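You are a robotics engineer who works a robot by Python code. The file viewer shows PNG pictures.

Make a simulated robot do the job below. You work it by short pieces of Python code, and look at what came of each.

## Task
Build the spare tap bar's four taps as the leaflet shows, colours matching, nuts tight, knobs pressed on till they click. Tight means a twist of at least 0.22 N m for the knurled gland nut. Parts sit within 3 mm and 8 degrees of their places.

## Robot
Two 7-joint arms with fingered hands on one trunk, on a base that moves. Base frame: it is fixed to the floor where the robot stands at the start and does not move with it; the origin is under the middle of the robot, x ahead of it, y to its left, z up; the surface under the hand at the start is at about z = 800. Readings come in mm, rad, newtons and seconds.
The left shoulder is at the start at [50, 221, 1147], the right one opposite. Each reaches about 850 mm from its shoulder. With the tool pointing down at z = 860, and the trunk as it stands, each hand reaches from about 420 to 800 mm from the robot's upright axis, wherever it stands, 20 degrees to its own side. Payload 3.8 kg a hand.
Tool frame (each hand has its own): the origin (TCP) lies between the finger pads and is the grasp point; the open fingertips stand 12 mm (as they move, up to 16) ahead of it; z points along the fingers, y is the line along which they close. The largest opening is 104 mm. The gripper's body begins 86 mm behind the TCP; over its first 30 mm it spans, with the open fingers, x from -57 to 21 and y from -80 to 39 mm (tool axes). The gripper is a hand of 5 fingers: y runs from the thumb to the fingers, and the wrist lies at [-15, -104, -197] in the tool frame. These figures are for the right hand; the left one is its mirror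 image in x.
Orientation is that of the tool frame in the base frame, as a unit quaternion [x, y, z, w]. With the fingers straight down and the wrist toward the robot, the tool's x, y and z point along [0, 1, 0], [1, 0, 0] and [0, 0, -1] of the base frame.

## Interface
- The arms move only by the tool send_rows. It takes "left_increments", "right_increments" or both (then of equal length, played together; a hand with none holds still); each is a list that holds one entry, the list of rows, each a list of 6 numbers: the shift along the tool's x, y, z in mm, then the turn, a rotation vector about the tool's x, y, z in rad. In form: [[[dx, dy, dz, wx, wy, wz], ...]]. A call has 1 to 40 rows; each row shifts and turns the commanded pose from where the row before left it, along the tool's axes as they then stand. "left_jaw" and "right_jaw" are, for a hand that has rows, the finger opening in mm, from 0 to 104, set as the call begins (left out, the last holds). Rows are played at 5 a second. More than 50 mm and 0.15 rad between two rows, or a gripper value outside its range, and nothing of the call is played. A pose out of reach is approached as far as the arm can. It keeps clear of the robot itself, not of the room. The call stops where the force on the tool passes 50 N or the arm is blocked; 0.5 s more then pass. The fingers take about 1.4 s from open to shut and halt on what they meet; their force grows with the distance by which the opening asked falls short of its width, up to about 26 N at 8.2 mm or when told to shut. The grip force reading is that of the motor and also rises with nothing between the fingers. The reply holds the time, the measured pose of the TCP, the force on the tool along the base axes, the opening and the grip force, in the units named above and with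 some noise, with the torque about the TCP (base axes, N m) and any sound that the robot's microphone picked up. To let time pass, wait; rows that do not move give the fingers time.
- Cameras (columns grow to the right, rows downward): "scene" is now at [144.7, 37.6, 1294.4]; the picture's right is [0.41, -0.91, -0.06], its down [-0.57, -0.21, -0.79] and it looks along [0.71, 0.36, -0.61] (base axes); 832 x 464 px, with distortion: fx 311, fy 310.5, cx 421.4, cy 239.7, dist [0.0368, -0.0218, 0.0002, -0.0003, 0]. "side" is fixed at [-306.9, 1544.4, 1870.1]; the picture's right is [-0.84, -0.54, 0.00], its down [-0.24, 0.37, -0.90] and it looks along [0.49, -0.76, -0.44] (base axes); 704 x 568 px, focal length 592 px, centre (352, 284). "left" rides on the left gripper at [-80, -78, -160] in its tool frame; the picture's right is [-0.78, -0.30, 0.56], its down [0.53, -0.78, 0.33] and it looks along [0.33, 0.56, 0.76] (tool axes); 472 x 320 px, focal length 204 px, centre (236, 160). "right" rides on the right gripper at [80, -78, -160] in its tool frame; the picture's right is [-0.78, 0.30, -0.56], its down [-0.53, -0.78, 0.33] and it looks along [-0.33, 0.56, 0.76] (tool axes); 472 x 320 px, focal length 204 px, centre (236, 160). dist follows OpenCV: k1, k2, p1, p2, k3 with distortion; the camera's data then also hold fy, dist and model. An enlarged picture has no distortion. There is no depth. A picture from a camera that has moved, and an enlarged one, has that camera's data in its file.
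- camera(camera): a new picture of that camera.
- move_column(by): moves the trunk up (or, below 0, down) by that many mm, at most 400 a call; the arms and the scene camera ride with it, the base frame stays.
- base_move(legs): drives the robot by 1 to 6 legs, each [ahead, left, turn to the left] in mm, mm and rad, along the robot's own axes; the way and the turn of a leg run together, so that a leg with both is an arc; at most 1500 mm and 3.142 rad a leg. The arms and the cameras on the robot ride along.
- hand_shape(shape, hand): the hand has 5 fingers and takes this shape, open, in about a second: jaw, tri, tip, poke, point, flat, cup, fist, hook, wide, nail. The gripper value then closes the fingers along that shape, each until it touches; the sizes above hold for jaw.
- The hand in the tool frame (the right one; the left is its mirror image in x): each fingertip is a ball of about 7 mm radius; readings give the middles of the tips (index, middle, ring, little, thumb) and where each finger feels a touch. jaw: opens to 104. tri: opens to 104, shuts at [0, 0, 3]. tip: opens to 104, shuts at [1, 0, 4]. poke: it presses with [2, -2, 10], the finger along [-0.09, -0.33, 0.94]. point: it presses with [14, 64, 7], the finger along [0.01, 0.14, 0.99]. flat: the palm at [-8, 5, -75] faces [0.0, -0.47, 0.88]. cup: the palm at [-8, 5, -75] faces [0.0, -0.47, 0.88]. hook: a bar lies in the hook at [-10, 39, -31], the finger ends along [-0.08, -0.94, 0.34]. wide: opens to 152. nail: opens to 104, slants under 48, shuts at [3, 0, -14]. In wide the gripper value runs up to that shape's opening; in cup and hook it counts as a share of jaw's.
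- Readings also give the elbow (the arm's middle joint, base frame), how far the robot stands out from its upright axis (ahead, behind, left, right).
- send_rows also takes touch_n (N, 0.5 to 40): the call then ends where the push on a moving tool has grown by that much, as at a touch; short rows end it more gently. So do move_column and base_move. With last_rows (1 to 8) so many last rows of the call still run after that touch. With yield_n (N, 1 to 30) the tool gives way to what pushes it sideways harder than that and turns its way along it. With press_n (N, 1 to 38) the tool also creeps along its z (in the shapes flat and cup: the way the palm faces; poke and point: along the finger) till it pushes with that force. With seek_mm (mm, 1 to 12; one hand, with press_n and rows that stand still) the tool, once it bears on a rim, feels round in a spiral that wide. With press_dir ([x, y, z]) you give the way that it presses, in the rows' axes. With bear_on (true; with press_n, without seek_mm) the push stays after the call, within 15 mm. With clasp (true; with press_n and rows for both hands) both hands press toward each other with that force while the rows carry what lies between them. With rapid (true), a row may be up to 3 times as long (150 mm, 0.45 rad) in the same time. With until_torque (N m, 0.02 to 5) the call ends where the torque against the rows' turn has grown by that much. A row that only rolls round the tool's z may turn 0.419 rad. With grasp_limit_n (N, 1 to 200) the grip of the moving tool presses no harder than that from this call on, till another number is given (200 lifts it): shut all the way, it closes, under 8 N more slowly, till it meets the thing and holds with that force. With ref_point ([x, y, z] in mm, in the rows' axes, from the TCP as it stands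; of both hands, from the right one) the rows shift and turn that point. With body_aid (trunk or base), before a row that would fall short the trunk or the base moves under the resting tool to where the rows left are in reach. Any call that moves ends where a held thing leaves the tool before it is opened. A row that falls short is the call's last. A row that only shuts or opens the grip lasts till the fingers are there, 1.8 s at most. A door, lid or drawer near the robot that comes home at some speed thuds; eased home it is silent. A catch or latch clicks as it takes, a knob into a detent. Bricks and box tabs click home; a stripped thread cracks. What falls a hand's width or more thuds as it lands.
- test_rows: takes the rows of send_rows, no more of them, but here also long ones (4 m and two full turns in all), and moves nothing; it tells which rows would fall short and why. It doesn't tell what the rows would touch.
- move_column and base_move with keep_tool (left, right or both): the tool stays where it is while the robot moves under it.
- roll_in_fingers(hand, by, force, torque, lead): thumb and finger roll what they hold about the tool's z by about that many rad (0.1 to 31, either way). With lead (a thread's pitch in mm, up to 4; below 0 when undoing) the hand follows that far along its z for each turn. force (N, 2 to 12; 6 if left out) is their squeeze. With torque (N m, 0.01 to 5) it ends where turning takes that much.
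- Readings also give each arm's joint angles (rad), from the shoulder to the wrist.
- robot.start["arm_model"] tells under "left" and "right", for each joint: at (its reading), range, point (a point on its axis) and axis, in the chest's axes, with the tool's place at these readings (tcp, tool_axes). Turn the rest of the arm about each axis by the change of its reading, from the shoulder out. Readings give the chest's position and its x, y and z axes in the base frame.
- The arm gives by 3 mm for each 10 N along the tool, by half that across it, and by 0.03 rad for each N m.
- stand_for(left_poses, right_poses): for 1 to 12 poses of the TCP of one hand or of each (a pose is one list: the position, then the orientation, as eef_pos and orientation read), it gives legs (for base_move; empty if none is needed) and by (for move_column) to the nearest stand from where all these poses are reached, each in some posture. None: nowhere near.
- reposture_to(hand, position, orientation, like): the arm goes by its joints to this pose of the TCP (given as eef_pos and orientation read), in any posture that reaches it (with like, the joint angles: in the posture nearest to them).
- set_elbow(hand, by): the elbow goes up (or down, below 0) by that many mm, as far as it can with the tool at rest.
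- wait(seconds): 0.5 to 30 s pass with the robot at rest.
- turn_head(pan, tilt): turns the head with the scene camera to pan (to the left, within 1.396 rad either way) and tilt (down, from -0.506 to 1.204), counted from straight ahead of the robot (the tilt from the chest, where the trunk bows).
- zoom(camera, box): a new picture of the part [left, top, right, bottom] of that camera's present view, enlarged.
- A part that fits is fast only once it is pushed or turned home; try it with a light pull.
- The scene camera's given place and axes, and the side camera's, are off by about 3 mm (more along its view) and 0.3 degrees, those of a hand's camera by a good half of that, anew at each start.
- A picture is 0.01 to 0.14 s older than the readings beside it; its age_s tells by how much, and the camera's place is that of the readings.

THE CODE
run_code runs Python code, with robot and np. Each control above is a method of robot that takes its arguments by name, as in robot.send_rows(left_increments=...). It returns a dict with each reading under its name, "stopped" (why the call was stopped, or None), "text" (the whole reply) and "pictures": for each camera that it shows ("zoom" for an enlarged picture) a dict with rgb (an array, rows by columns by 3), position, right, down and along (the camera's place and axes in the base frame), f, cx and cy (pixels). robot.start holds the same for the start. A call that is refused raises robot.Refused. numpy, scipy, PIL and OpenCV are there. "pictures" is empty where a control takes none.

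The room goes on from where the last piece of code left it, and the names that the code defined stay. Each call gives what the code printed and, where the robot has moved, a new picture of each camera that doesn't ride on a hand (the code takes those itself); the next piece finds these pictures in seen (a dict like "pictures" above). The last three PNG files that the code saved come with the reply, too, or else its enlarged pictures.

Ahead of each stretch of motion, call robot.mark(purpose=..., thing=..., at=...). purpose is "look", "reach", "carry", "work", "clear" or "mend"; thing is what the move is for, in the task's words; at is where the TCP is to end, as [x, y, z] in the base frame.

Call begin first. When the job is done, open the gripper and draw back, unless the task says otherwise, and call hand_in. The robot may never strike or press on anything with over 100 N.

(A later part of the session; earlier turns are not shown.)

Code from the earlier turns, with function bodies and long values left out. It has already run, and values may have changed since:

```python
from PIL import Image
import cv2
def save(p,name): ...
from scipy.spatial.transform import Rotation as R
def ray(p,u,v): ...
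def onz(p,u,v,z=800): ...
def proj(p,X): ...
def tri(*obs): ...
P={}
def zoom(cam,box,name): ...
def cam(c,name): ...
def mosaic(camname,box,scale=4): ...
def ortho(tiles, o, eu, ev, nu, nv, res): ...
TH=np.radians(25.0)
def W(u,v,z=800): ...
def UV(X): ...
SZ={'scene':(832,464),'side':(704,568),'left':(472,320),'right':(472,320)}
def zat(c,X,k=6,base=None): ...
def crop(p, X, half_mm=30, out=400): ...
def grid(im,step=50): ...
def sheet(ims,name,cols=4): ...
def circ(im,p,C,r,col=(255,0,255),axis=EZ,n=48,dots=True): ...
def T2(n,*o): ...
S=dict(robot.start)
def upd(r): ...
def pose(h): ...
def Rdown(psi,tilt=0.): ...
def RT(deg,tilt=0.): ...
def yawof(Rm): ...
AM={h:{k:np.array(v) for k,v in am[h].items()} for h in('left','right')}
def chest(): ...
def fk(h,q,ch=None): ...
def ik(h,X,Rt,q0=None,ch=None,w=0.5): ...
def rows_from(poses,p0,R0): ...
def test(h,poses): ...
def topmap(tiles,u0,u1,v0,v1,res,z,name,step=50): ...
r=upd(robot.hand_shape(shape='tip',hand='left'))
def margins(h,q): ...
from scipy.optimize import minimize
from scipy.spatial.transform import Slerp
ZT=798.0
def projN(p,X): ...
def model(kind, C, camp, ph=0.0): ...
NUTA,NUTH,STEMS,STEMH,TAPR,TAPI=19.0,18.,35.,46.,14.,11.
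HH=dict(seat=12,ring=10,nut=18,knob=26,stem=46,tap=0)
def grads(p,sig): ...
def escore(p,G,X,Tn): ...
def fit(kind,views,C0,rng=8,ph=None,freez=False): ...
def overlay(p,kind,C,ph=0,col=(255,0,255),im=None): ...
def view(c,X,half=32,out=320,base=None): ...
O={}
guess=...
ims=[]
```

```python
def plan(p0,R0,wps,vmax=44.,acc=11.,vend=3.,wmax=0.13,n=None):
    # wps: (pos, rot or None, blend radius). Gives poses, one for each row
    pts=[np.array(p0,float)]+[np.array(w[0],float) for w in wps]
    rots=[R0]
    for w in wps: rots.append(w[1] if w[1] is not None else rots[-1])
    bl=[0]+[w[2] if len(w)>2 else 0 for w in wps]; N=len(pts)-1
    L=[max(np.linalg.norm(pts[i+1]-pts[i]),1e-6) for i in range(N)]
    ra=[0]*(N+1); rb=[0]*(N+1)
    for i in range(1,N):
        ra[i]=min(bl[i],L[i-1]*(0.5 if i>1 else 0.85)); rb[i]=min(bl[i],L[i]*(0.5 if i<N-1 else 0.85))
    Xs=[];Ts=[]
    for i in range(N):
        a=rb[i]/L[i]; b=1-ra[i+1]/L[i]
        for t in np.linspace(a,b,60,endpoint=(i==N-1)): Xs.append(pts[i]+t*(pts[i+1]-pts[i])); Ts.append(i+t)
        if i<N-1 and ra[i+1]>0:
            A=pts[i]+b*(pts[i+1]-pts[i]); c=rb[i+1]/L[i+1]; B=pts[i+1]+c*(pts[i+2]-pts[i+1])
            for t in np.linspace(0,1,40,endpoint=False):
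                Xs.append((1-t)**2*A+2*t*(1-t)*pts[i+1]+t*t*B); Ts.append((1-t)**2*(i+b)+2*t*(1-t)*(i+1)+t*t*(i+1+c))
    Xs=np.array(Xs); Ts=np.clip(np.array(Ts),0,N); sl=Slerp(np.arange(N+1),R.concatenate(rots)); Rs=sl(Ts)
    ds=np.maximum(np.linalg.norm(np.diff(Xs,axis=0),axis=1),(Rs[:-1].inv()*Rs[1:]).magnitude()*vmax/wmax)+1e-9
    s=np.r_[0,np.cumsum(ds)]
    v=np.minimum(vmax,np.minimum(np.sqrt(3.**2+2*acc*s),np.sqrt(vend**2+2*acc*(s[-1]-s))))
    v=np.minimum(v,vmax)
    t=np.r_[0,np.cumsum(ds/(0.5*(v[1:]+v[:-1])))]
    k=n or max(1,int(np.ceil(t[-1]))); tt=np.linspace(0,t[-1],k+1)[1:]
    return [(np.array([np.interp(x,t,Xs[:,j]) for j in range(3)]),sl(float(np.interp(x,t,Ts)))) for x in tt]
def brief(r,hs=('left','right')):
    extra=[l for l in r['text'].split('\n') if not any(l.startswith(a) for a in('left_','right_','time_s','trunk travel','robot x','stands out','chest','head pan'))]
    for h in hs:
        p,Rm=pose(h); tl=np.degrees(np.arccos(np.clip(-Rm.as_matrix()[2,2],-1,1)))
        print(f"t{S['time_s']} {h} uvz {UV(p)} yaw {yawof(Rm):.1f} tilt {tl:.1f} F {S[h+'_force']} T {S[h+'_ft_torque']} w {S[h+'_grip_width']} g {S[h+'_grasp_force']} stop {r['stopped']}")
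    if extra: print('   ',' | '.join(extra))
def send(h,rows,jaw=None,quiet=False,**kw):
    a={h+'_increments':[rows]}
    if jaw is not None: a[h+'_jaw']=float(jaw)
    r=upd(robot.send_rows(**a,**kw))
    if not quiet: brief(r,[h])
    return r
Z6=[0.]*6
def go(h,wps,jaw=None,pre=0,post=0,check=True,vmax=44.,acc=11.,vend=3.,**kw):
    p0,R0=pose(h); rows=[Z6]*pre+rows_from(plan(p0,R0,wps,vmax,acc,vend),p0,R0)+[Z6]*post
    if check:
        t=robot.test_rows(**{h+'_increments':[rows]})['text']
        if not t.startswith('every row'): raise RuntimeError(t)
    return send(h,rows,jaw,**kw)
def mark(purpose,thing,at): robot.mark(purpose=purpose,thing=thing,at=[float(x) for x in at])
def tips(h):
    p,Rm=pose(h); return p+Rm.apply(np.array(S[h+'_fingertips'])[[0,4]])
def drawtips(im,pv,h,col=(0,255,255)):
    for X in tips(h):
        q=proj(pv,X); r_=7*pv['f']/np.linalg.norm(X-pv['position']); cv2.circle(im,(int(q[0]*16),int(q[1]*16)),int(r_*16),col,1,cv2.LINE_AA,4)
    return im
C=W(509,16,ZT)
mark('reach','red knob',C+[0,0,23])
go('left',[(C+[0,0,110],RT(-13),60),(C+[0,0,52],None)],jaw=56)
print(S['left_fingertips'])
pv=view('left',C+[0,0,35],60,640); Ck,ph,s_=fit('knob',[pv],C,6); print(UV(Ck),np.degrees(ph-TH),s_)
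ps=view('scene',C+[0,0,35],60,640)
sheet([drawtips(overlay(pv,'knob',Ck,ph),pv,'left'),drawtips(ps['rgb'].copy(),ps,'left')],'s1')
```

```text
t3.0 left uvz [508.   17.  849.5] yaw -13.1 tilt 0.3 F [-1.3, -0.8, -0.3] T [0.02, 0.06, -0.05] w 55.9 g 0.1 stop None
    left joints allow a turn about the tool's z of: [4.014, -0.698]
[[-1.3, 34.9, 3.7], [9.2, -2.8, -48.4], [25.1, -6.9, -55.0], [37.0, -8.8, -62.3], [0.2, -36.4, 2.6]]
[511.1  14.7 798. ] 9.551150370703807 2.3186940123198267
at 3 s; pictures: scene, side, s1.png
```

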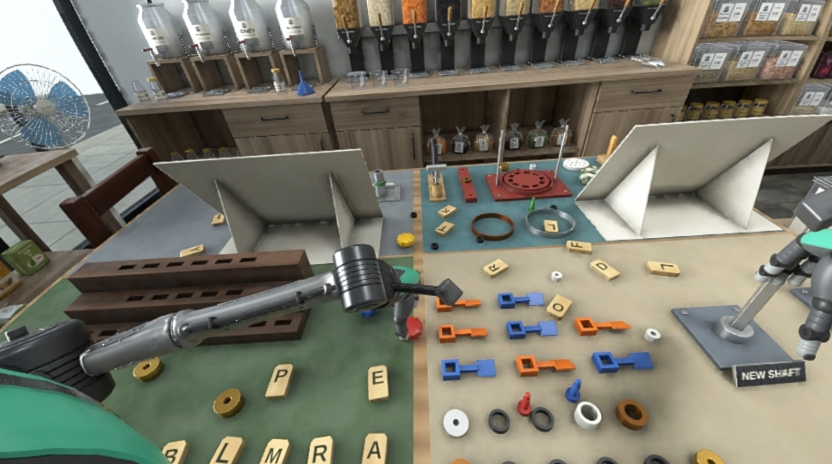

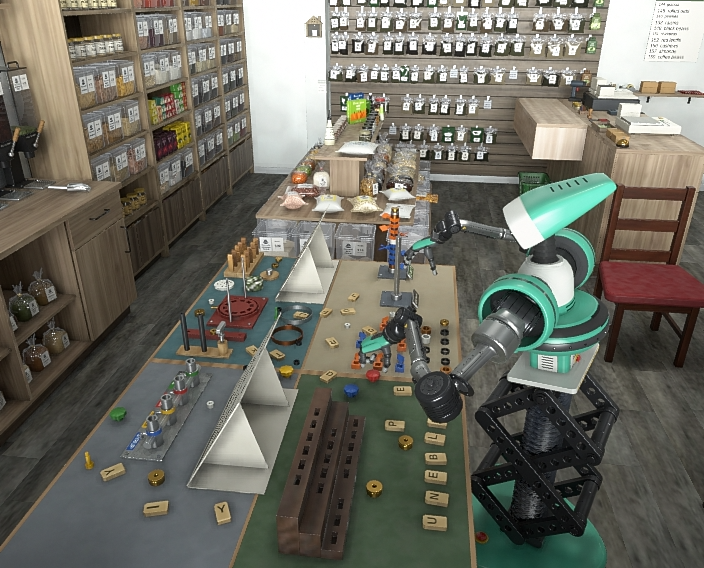

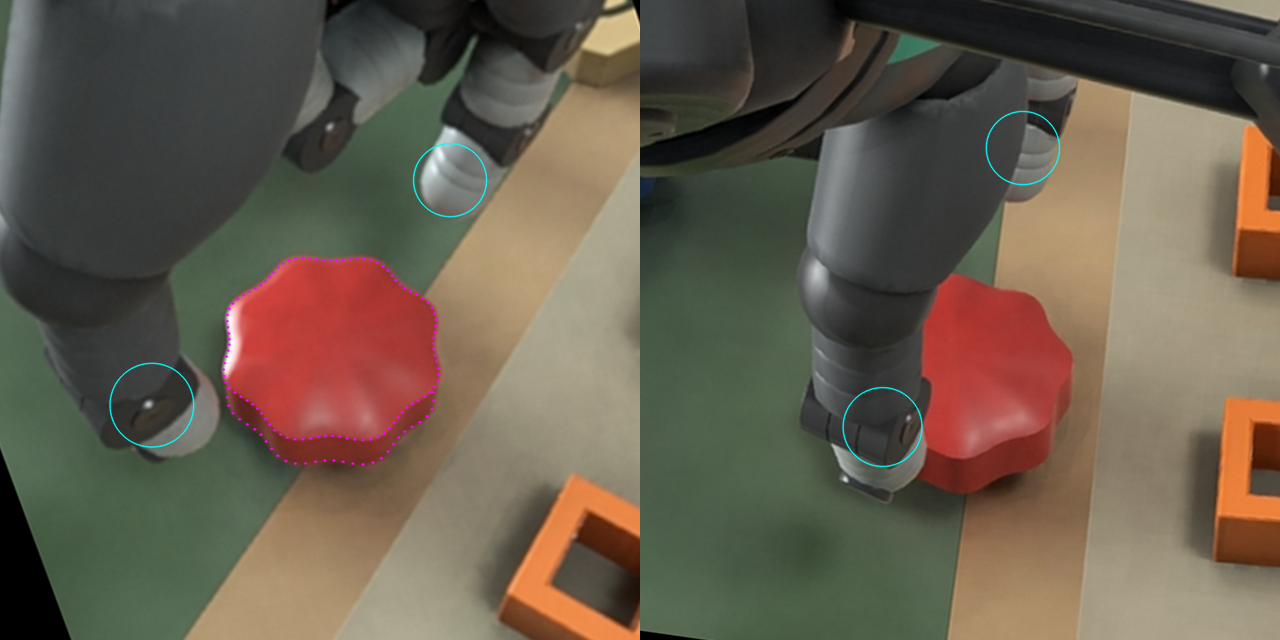

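```python
p,Rm=pose('left')
go('left',[(Ck+[0,0,42],RT(-13),12),(Ck+[0,0,22.5],None)],vmax=14,acc=6,vend=2,check=False)
send('left',[Z6],jaw=0,grasp_limit_n=9)
print(S['left_fingertips'],[k for k in S if 'touch' in k])
def held(h,kind,hz,half=45,out=560,rng=4,show=True):
    # fit the held part; hz = how far its underside lies below the TCP
    p,Rm=pose(h); C0=p-[0,0,hz]; pv=view(h,C0+[0,0,HH[kind]/2+4],half,out)
    C,ph,s_=fit(kind,[pv],C0,rng); off=Rm.inv().apply(C-p)
    print('held',kind,'uvz',UV(C),'tool',off,'score',round(s_,2))
    return C,off,drawtips(overlay(pv,kind,C,ph),pv,h),pv
C,off,im,pv=held('left','knob',pose('left')[0][2]-ZT)
ps=view('side',C+[0,0,25],45,560)
sheet([im,drawtips(ps['rgb'].copy(),ps,'left')],'s1')
```

```text
t4.2 left uvz [512.8  14.2 820.2] yaw -13.2 tilt 0.3 F [-0.4, 0.1, 0.7] T [0.01, -0.01, 0.0] w 55.9 g 0.1 stop None
    left joints allow a turn about the tool's z of: [4.014, -1.745]
t5.6 left uvz [512.9  14.4 820.2] yaw -13.2 tilt 0.3 F [0.2, -0.2, 0.8] T [0.02, 0.02, 0.01] w 39.4 g 9.1 stop None
    left joints allow a turn about the tool's z of: [4.014, -1.745]
[[0.9, 25.4, 3.8], [9.5, -3.1, -50.3], [25.1, -7.5, -57.8], [36.7, -7.4, -63.9], [0.3, -26.7, 3.4]] ['left_touch']
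held knob uvz [514.4  14.1 798. ] tool [ 0.1  1.6 22.2] score 1.81
at 6 s; pictures: scene, side, s1.png
```

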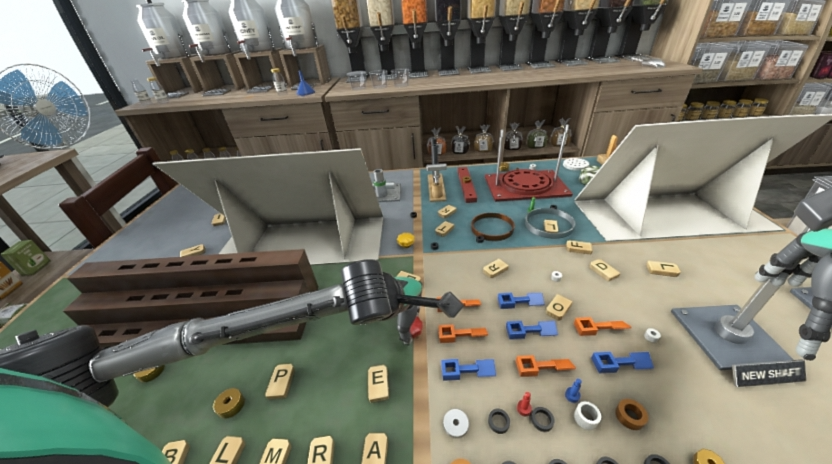

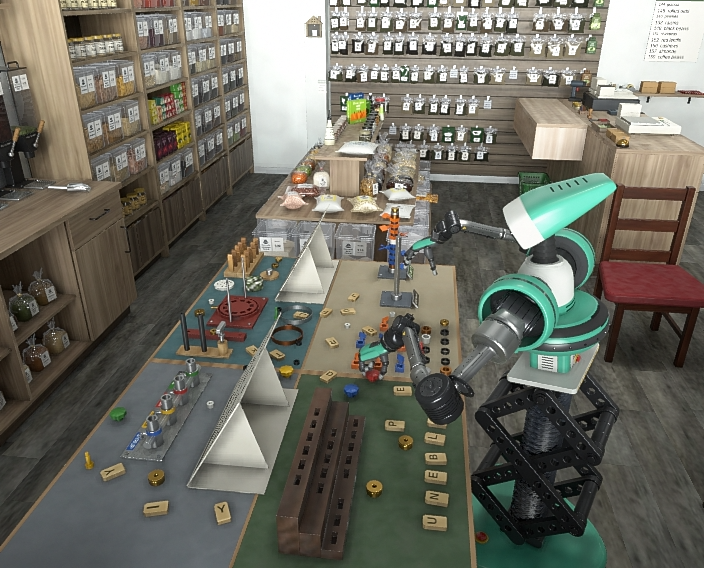

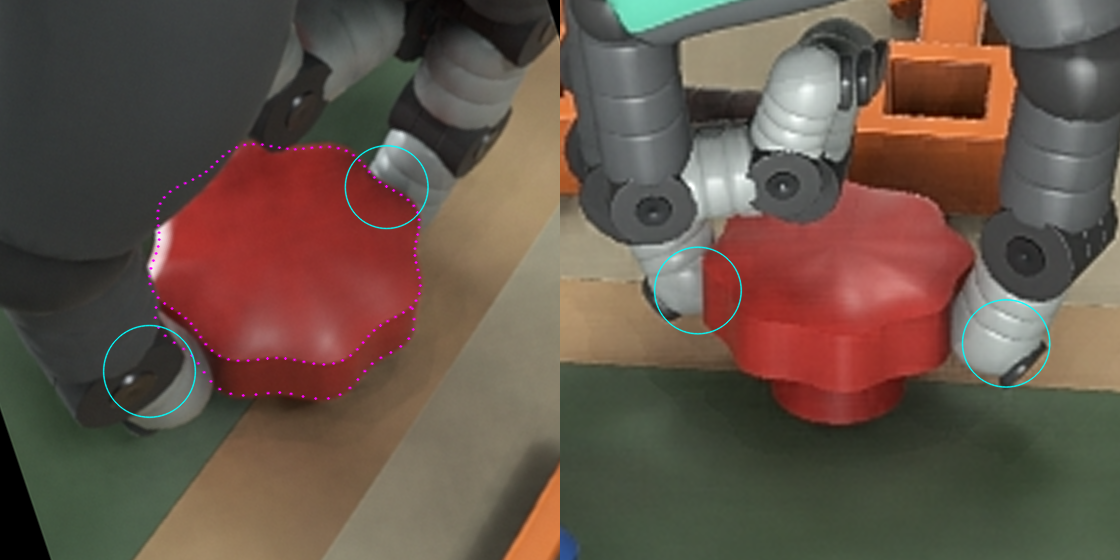

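```python
def carry(h,T,Rt,up=60,bl=45,via=(),**kw):
    p,Rm=pose(h); T=np.array(T,float); zt=max(p[2],T[2])+up
    w=[(np.r_[p[:2],zt],Rm,bl)]+[(np.array(v[0],float),v[1],v[2]) for v in via]+[(np.r_[T[:2],zt],Rt,bl),(T,Rt)]
    return go(h,w,**kw)
T=W(760,-100,826)
mark('carry','red knob',T-[0,0,6])
carry('left',T,RT(-24),up=55,vend=2)
p,Rm=pose('left')
go('left',[(p-[0,0,8],None)],vmax=3,acc=3,vend=2,touch_n=2,check=False)
C,off,im,pv=held('left','knob',22.2)
ps=view('scene',C+[0,0,15],90,560)
sheet([im,drawtips(ps['rgb'].copy(),ps,'left')],'s1')
```

```text
t8.7 left uvz [759.  -99.5 827.3] yaw -23.5 tilt 0.2 F [1.1, 0.2, -0.3] T [-0.04, -0.03, 0.0] w 37.9 g 8.6 stop None
    left joints allow a turn about the tool's z of: [0.524, -0.873]
t9.8 left uvz [759.  -98.2 818.8] yaw -23.5 tilt 0.2 F [-0.1, -0.3, 1.2] T [-0.04, 0.02, 0.02] w 38.1 g 8.7 stop None
    left joints allow a turn about the tool's z of: [0.524, -0.873]
held knob uvz [762.2 -98.7 796.6] tool [ 0.7  3.1 22.2] score 1.83
at 10 s; pictures: scene, side, s1.png
```

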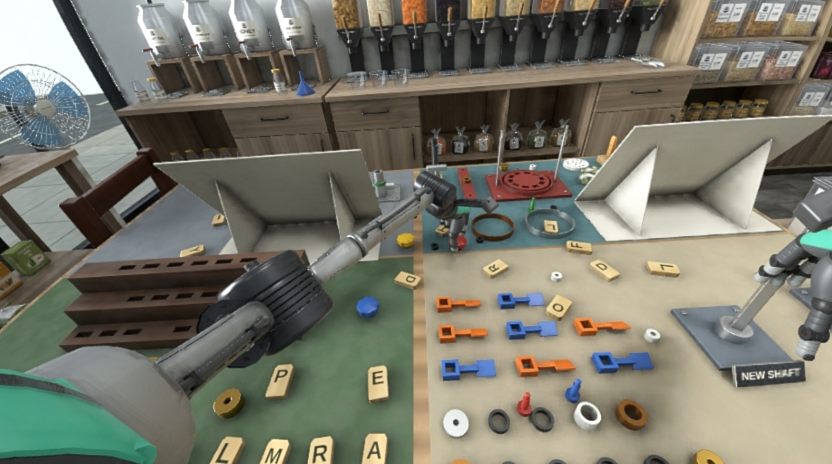

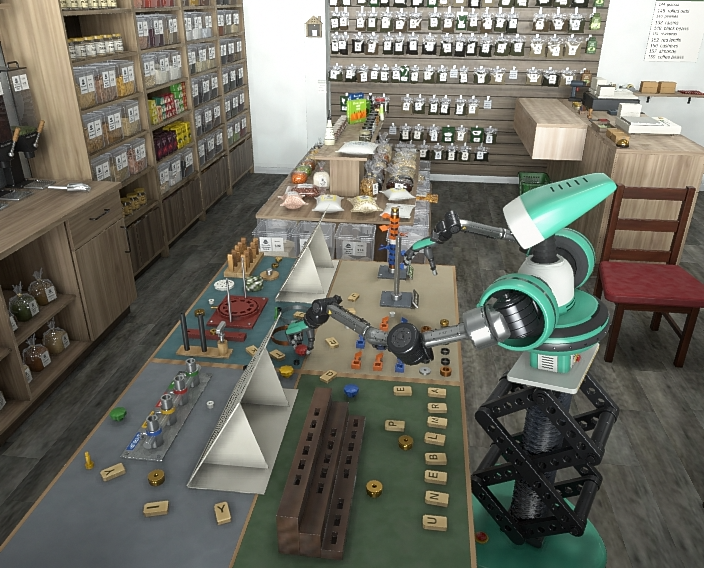

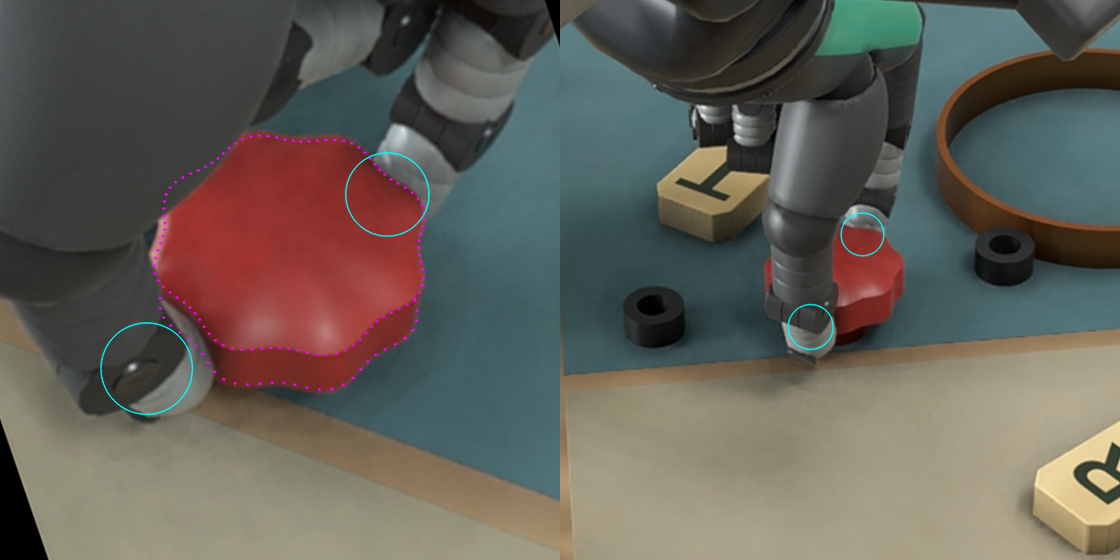

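```python
def release(h,thing,jaw):
    mark('clear',thing,pose(h)[0]); return send(h,[Z6],jaw=jaw,quiet=True)
OBS=[]
def locate(h,kind,C0,rng=6,half=50,out=560,name=None):
    pv=view(h,np.array(C0)+[0,0,HH[kind]/2+6],half,out); C,ph,s_=fit(kind,[pv],C0,rng)
    OBS.append(dict(h=h,kind=kind,name=name,C=C,cam=pv['position'],pose=pose(h)))
    print('seen',kind,UV(C),'phase',round(np.degrees(ph-TH),1),'score',round(s_,2),'vs guess',UV(C-C0)[:2])
    return C,ph,drawtips(overlay(pv,kind,C,ph),pv,h)
release('left','red knob',54)
C=W(565.2,102.5,ZT)
mark('reach','blue knob',C+[0,0,22])
carry('left',C+[0,0,48],RT(-10),up=35,bl=40)
Ck,ph,im=locate('left','knob',C,name='bk')
p=view('scene',W(758,-98,812),60,560); Cr,phr,s_=fit('knob',[p],W(758,-98,ZT),8); print('red knob',UV(Cr),np.degrees(phr-TH))
sheet([im,overlay(p,'knob',Cr,phr)],'s1')
```

```text
t14.4 left uvz [563.  102.  848.7] yaw -10.2 tilt 0.4 F [-0.5, 0.3, 0.9] T [-0.03, -0.01, -0.02] w 53.4 g 0.1 stop None
    left joints allow a turn about the tool's z of: [3.665, -2.094]
seen knob [566.2 101.6 798. ] phase 12.5 score 2.09 vs guess [ 1.  -0.9]
red knob [757.1 -96.2 798. ] -3.2632053603969955
at 14 s; pictures: scene, side, s1.png
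```

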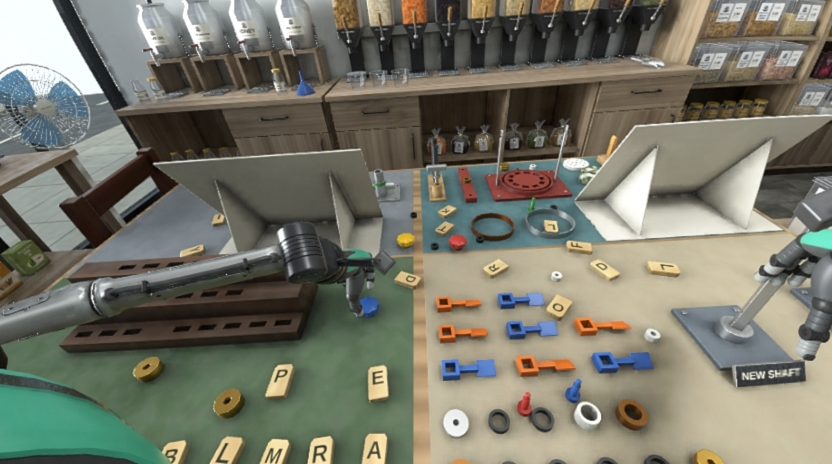

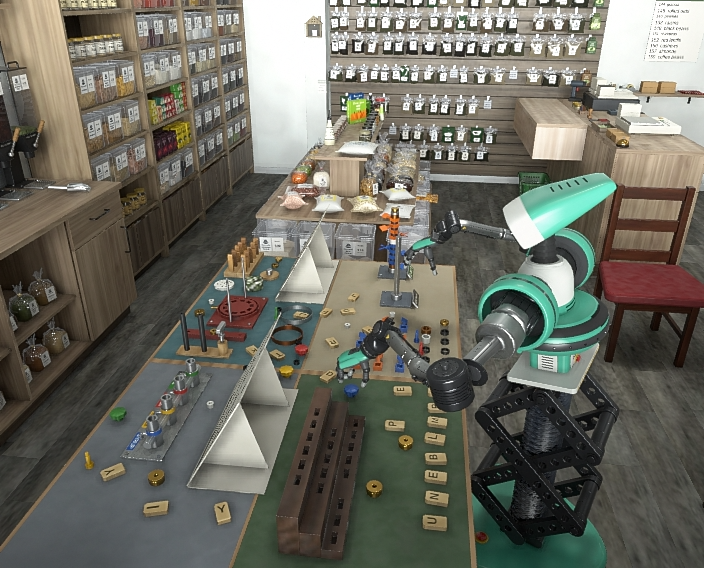

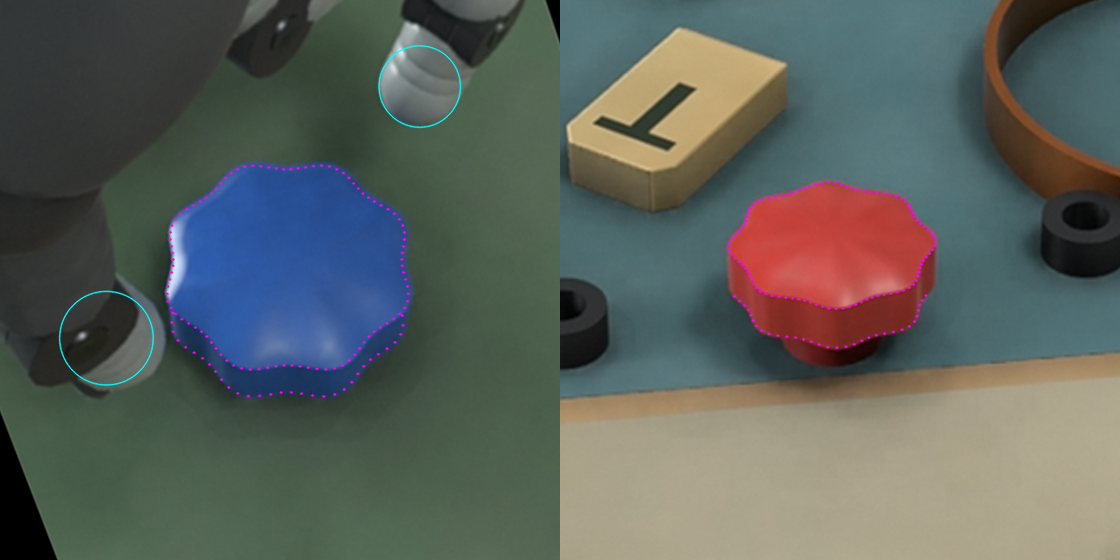

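```python
import re,ast
def ftest(h,row):
    t=robot.test_rows(**{h+'_increments':[[row]]})['text']
    m=re.search(r'\(base frame\): (\[\[.*?\]\])',t); return np.array(ast.literal_eval(m.group(1)))
f0=ftest('left',Z6); fx=ftest('left',[2000,0,0,0,0,0]); fy=ftest('left',[0,2000,0,0,0,0])
ex=(fx-f0).mean(0)/2000; ey=(fy-f0).mean(0)/2000
Rc=R.align_vectors([ex,ey],[[1,0,0],[0,1,0]])[0]
p,Rm=pose('left'); print('cmd-meas rot mrad',1000*(Rc*Rm.inv()).as_rotvec(), 'pos',UV((f0-Rc.apply(np.array(S['left_fingertips']))).mean(0)-p))
BIAS={'left':np.array([0.,1.5,0]),'right':np.array([0.,0,0])}
def unbias(h,C): return C-pose(h)[1].apply(BIAS[h])
Cg=unbias('left',Ck)
go('left',[(Cg+[0,0,40],RT(-10),10),(Cg+[0,0,22.5],None)],vmax=14,acc=6,vend=2,check=False)
send('left',[Z6],jaw=0,grasp_limit_n=9)
zg=pose('left')[0][2]
C,off,im,pv=held('left','knob',zg-ZT)
if 36<S['left_grip_width']<46:
    T=W(692,-80,zg-0.5); mark('carry','blue knob',T)
    carry('left',T,RT(-22),up=45,vend=1.5)
    C,off,im2,pv=held('left','knob',zg-ZT)
    sheet([im,im2],'s1')
```

```text
Traceback (most recent call last):
  File "code20", line 6, in <module>
    f0=ftest('left',Z6); fx=ftest('left',[2000,0,0,0,0,0]); fy=ftest('left',[0,2000,0,0,0,0])
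                            ~~~~~^^^^^^^^^^^^^^^^^^^^^^^^^
  File "code20", line 4, in ftest
    t=robot.test_rows(**{h+'_increments':[[row]]})['text']
      ~~~~~~~~~~~~~~~^^^^^^^^^^^^^^^^^^^^^^^^^^^^^
Refused: 2000 is not a number from -1500 to 1500
at 14 s; pictures: scene, side
```

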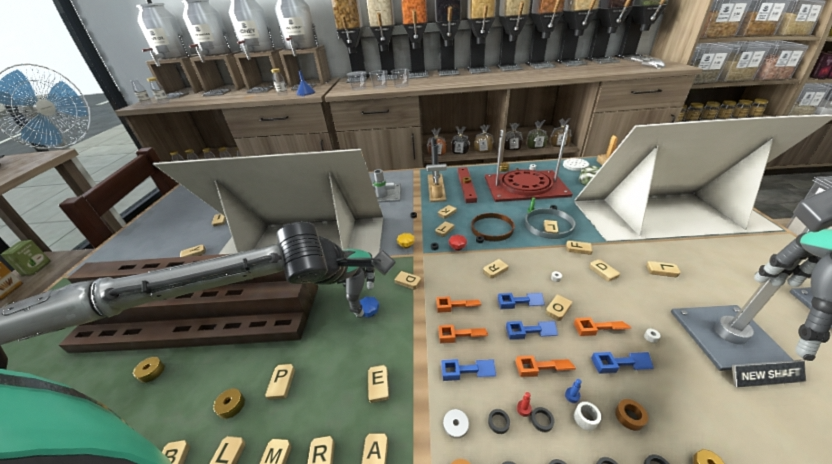

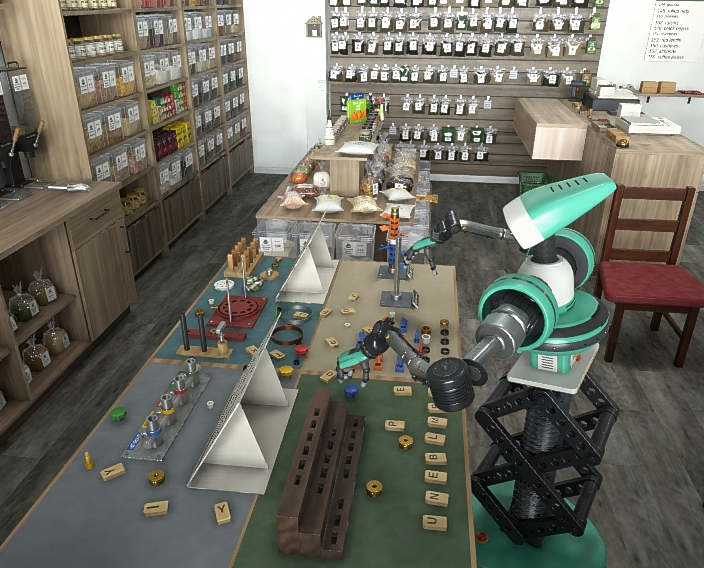

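```python
def cmdpose(h):
    f0=ftest(h,Z6); fx=ftest(h,[1400,0,0,0,0,0]); fy=ftest(h,[0,1400,0,0,0,0])
    ex=(fx-f0).mean(0); ey=(fy-f0).mean(0)
    Rc=R.align_vectors([ex/1400,ey/1400],[[1,0,0],[0,1,0]])[0]
    pc=(f0-Rc.apply(np.array(S[h+'_fingertips']))).mean(0)
    p,Rm=pose(h); print('cmd-meas rot mrad',1000*(Rc*Rm.inv()).as_rotvec(), 'pos',UV(pc-p),np.linalg.norm(ex))
    return pc,Rc
cmdpose('left')
BIAS={'left':np.array([0.,1.5,0]),'right':np.array([0.,0,0])}
def unbias(h,C): return C-pose(h)[1].apply(BIAS[h])
Cg=unbias('left',Ck)
go('left',[(Cg+[0,0,40],RT(-10),10),(Cg+[0,0,22.5],None)],vmax=14,acc=6,vend=2,check=False)
print('target',UV(Cg)); cmdpose('left')
send('left',[Z6],jaw=0,grasp_limit_n=9)
zg=pose('left')[0][2]
C,off,im,pv=held('left','knob',zg-ZT)
if 36<S['left_grip_width']<46:
    T=W(692,-80,zg-0.5); mark('carry','blue knob',T)
    carry('left',T,RT(-22),up=45,vend=1.5)
    cmdpose('left')
    C,off,im2,pv=held('left','knob',zg-ZT)
    sheet([im,im2],'s1')
```

```text
cmd-meas rot mrad [3.3 1.  2.6] pos [ 2.3  0.7 -2.6] 1399.567390303161
t15.7 left uvz [567.3 101.7 818.8] yaw -10.2 tilt 0.1 F [-0.2, -0.4, 0.1] T [0.01, -0.02, 0.01] w 53.4 g 0.0 stop None
    left joints allow a turn about the tool's z of: [3.665, -2.094]
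target [564.7 101.8 798. ]
cmd-meas rot mrad [ 2.1 -0.3  6.3] pos [ 0.   0.6 -0.8] 1400.093911135964
t17.3 left uvz [567.1 101.7 818.7] yaw -10.2 tilt 0.3 F [0.1, -0.5, -0.3] T [-0.01, 0.0, 0.01] w 37.0 g 9.6 stop None
    left joints allow a turn about the tool's z of: [3.665, -2.094]
held knob uvz [569.1 101.  798. ] tool [-0.3  2.1 20.7] score 1.8
t19.6 left uvz [693.4 -78.8 818.4] yaw -21.7 tilt 0.4 F [-0.5, 0.3, 1.3] T [-0.02, 0.0, 0.01] w 37.0 g 9.0 stop None
    left joints allow a turn about the tool's z of: [1.222, -1.396]
cmd-meas rot mrad [-3.4 -0.1  1. ] pos [ 0.2  0.2 -0.3] 1400.2298382765593
held knob uvz [696.4 -78.8 797.7] tool [ 1.   2.7 20.7] score 1.7
at 20 s; pictures: scene, side, s1.png
```

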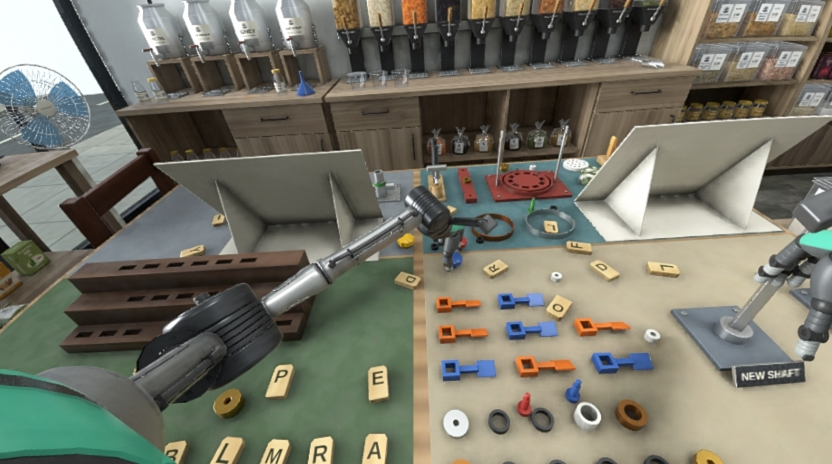

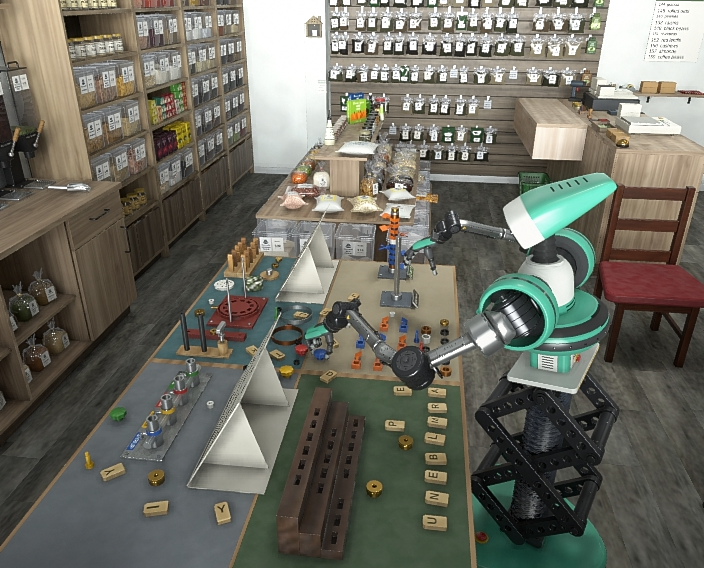

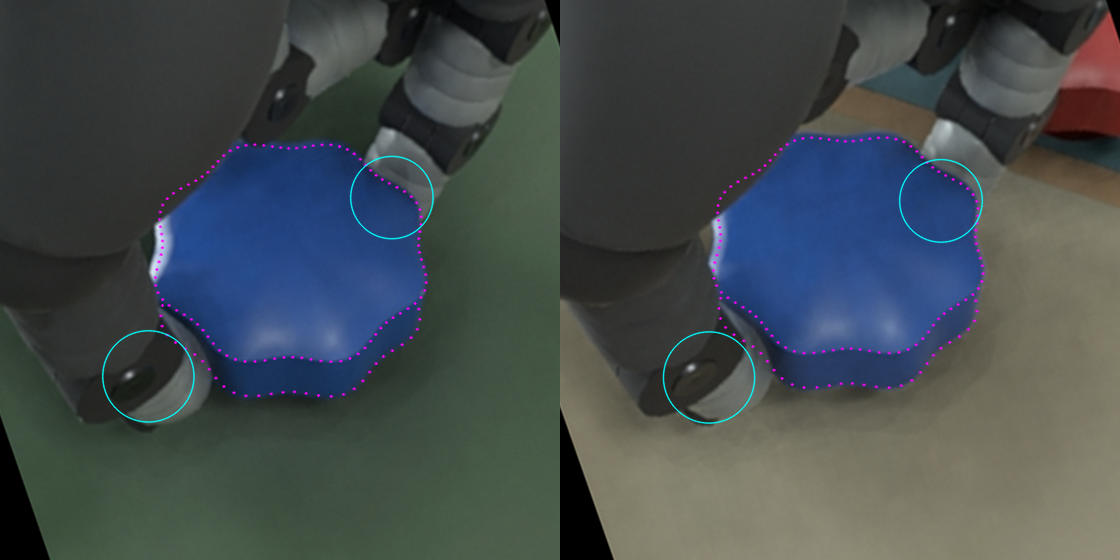

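```python
def cmdpose(h,verbose=False):
    f0=ftest(h,Z6); fx=ftest(h,[1400,0,0,0,0,0]); fy=ftest(h,[0,1400,0,0,0,0])
    ex=(fx-f0).mean(0); ey=(fy-f0).mean(0)
    Rc=R.align_vectors([ex/1400,ey/1400],[[1,0,0],[0,1,0]])[0]
    a=3.1415
    pc=(f0+ftest(h,[0,0,0,a,0,0])+ftest(h,[0,0,0,0,a,0])+ftest(h,[0,0,0,0,0,a])).mean(0)/4
    p,Rm=pose(h)
    if verbose: print('cmd-meas rot mrad',1000*(Rc*Rm.inv()).as_rotvec(), 'pos',UV(pc-p))
    return pc,Rc
CMD={}
def cmd(h):
    if CMD.get(h) is None: CMD[h]=cmdpose(h)
    return CMD[h]
def send(h,rows,jaw=None,quiet=False,**kw):
    a={h+'_increments':[rows]}
    if jaw is not None: a[h+'_jaw']=float(jaw)
    c=CMD.get(h); CMD[h]=None
    r=upd(robot.send_rows(**a,**kw))
    if c is not None and not r['stopped'] and not any(k in kw for k in('press_n','yield_n','touch_n','until_torque','body_aid','ref_point')) and 'short' not in r['text']:
        p,Rm=c
        for w in rows: p=p+Rm.apply(w[:3]); Rm=Rm*R.from_rotvec(w[3:])
        CMD[h]=(p,Rm)
    if not quiet: brief(r,[h])
    return r
def go(h,wps,jaw=None,pre=0,post=0,check=True,vmax=44.,acc=11.,vend=2.,**kw):
    p0,R0=cmd(h); rows=[Z6]*pre+rows_from(plan(p0,R0,wps,vmax,acc,vend),p0,R0)+[Z6]*post
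    if check:
        t=robot.test_rows(**{h+'_increments':[rows]})['text']
        if not t.startswith('every row'): raise RuntimeError(t)
    return send(h,rows,jaw,**kw)
def carry(h,T,Rt,up=60,bl=45,via=(),**kw):
    p,Rm=cmd(h); T=np.array(T,float); zt=max(p[2],T[2])+up
    w=[(np.r_[p[:2],zt],Rm,bl)]+[(np.array(v[0],float),v[1],v[2]) for v in via]+[(np.r_[T[:2],zt],Rt,bl),(T,Rt)]
    return go(h,w,**kw)
def brief(r,hs=('left','right')):
    extra=[l for l in r['text'].split('\n') if not any(l.startswith(a) for a in('left_','right_','time_s','trunk travel','robot x','stands out','chest','head pan')) and 'joints allow' not in l]
    for h in hs:
        p,Rm=pose(h); tl=np.degrees(np.arccos(np.clip(-Rm.as_matrix()[2,2],-1,1)))
        e=UV(p-CMD[h][0]) if CMD.get(h) is not None else ''
        print(f"t{S['time_s']} {h} {UV(p)} err {e} yaw {yawof(Rm):.1f} tilt {tl:.1f} F {S[h+'_force']} w {S[h+'_grip_width']} g {S[h+'_grasp_force']} stop {r['stopped']}")
    if extra: print('   ',' | '.join(extra))
BIAS['left']=np.array([0.,2.0,0])
release('left','blue knob',54)
C=W(367.3,-155,ZT)
mark('reach','red stem',C+[0,0,32])
carry('left',C+[0,0,62],RT(-45),up=35,bl=40,jaw=None)
Ck,ph,im=locate('left','stem',C,name='rs')
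print(S['left_elbow'],S['left_joint angles'])
sheet([im],'s1')
```

```text
t24.6 left [ 368.4 -156.8  857.8] err [ 1.1 -1.8 -2.2] yaw -45.1 tilt 0.3 F [0.6, -0.3, 0.3] w 53.7 g 0.1 stop None
seen stem [ 370.8 -154.7  798. ] phase -25.3 score 2.45 vs guess [3.5 0.3]
[216.1, 362.7, 949.2] [0.784, 0.593, -1.044, 2.283, 0.394, -1.562, 0.902]
at 25 s; pictures: scene, side, s1.png
```

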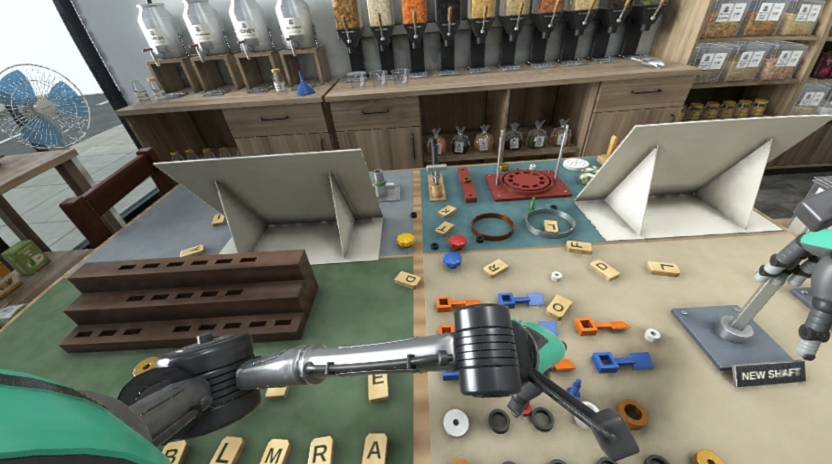

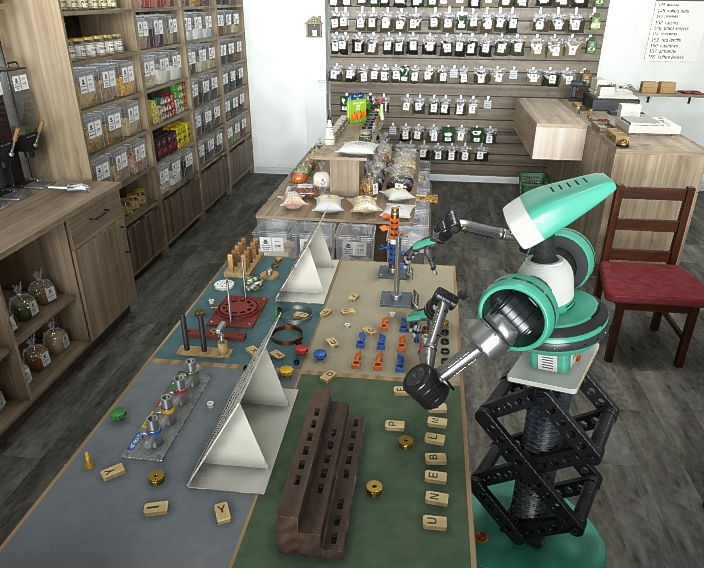

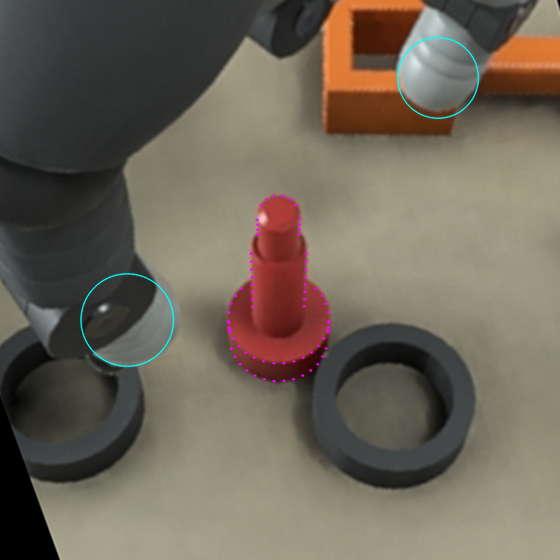

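```python
np.set_printoptions(precision=2,suppress=True)
p,Rm=pose('left'); pc,Rc=cmd('left')
for i in range(5):
    q=robot.camera(camera='left')['pictures']['left']
    print(Rm.inv().apply(q['position']-p),Rc.inv().apply(q['position']-pc),1000*Rc.inv().apply(q['along']),1000*Rc.inv().apply(q['right']),q['age_s'])
for h in('left','right'):
    q=robot.start['pictures'][h]; R0=R.from_quat(robot.start[h+'_orientation']); print(h,R0.inv().apply(q['position']-np.array(robot.start[h+'_eef_pos'])),1000*R0.inv().apply(q['along']),1000*R0.inv().apply(q['right']))
    q=robot.camera(camera=h)['pictures'][h]; p_,R0=pose(h); print(h,R0.inv().apply(q['position']-p_),1000*R0.inv().apply(q['along']),1000*R0.inv().apply(q['right']))
np.set_printoptions(precision=1,suppress=True)
```

```text
[ -79.98  -76.78 -160.05] [ -79.7   -75.27 -158.  ] [332.59 557.36 760.7 ] [-776.61 -295.82  556.2 ] 0.098
[ -79.98  -76.78 -160.05] [ -79.7   -75.27 -158.  ] [332.59 557.36 760.7 ] [-776.61 -295.82  556.2 ] 0.098
[ -79.98  -76.78 -160.05] [ -79.7   -75.27 -158.  ] [332.59 557.36 760.7 ] [-776.61 -295.82  556.2 ] 0.098
[ -79.98  -76.78 -160.05] [ -79.7   -75.27 -158.  ] [332.59 557.36 760.7 ] [-776.61 -295.82  556.2 ] 0.098
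[ -79.98  -76.78 -160.05] [ -79.7   -75.27 -158.  ] [332.59 557.36 760.7 ] [-776.61 -295.82  556.2 ] 0.098
left [ -80.9  -77.  -159.7] [334.8 555.5 761.1] [-775.6 -296.2  557.4]
left [ -79.98  -76.78 -160.05] [336.64 555.1  760.57] [-774.99 -295.52  558.62]
right [  81.36  -76.9  -160.87] [-334.46  555.3   761.46] [-775.23  297.4  -557.3 ]
right [  81.03  -77.13 -160.88] [-333.28  556.18  761.34] [-776.11  296.71 -556.42]
at 25 s; pictures: none, as the robot has not moved
```

```python
BIAS['left']=np.array([0.,1.5,0])
Cg=unbias('left',Ck)
go('left',[(Cg+[0,0,52],None,8),(Cg+[0,0,32.5],None)],vmax=12,acc=5,vend=1.5,check=False,jaw=26)
C1,ph,im0=locate('left','stem',Ck,3,half=35,name='rs')
print('tool',pose('left')[1].inv().apply(C1-pose('left')[0]))
sheet([im0],'s1')
```

```text
t26.1 left [ 369.4 -153.8  829.8] err [-0.4 -0.2 -0.7] yaw -45.1 tilt 0.2 F [-1.0, 0.0, 0.4] w 25.8 g 0.1 stop None
seen stem [ 370.7 -154.9  798. ] phase -25.1 score 1.92 vs guess [-0.1 -0.3]
tool [ 0.2  1.6 31.8]
at 26 s; pictures: scene, side, s1.png
```

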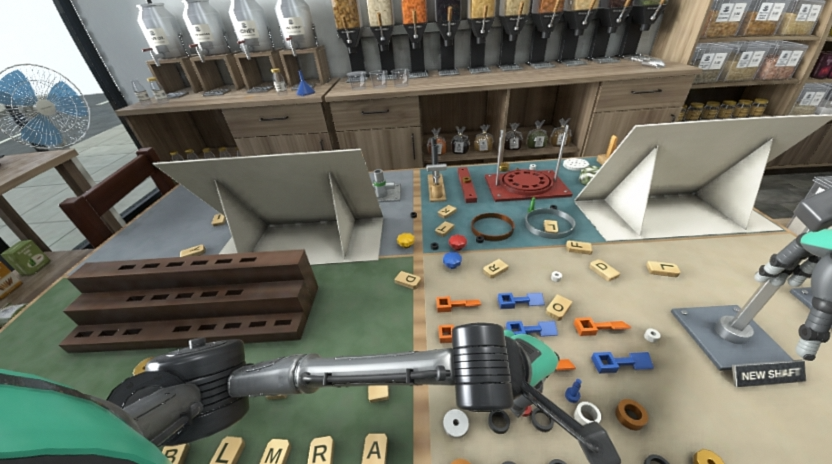

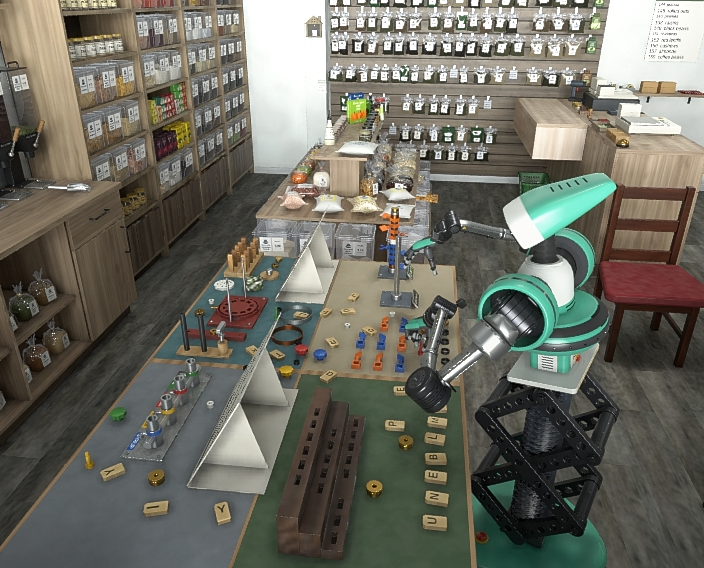

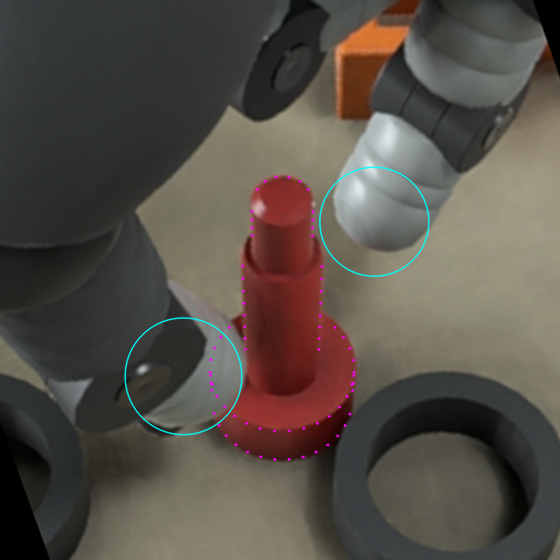

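```python
send('left',[Z6],jaw=0,grasp_limit_n=6)
zg=pose('left')[0][2]
C,off,im,pv=held('left','stem',zg-ZT,half=35)
print(S['left_fingertips'],S.get('left_touch'))
sheet([im],'s1')
```

```text
t27.7 left [ 369.5 -154.   829.4] err [-0.2 -0.4 -1.1] yaw -45.1 tilt 0.3 F [0.4, 0.9, 0.4] w 6.4 g 6.0 stop None
held stem uvz [ 372.4 -156.9  798. ] tool [ 0.1  4.  31.4] score 1.63
[[-1.0, 9.6, 4.0], [9.2, -3.3, -51.6], [25.0, -7.1, -59.6], [35.9, -7.0, -65.9], [-0.7, -9.7, 3.5]] [[-2.1, 5.4, 3.9], None, None, None, [-0.8, -4.7, 2.9]]
at 28 s; pictures: scene, side, s1.png
```

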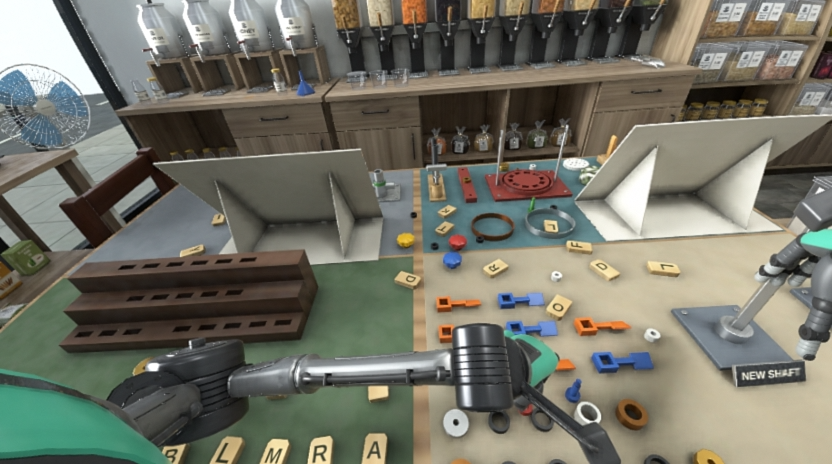

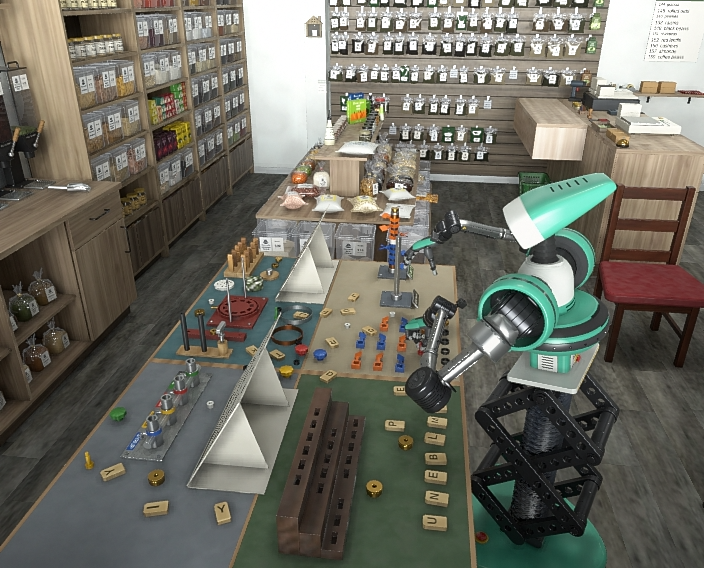

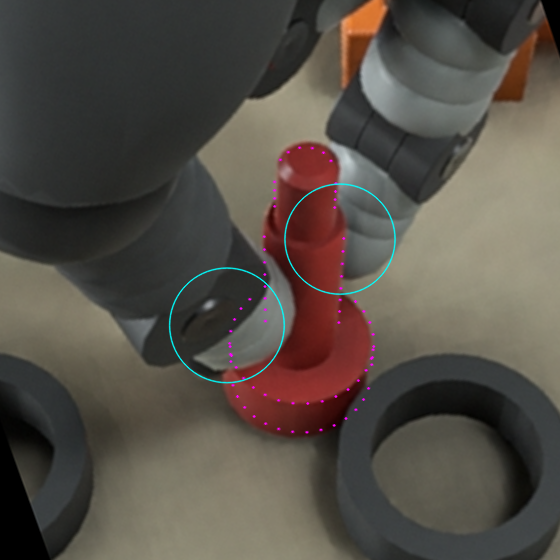

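```python
BIAS['left']=np.array([0.5,2.6,0])
T=W(716,-143,zg); mark('carry','red stem',T)
carry('left',T+[0,0,0.3],RT(-30),up=45,vend=1.2,acc=9)
C,off,im,pv=held('left','stem',zg-ZT,half=35)
ps=view('side',C+[0,0,25],35,560)
sheet([im,drawtips(ps['rgb'].copy(),ps,'left')],'s1')
```

```text
t30.9 left [ 716.1 -144.1  828.7] err [ 0.1 -1.1 -1. ] yaw -30.1 tilt 0.3 F [0.6, -0.4, 1.2] w 4.0 g 5.7 stop None
held stem uvz [ 717.8 -146.9  797.3] tool [-1.5  3.  31.4] score 1.79
at 31 s; pictures: scene, side, s1.png
```

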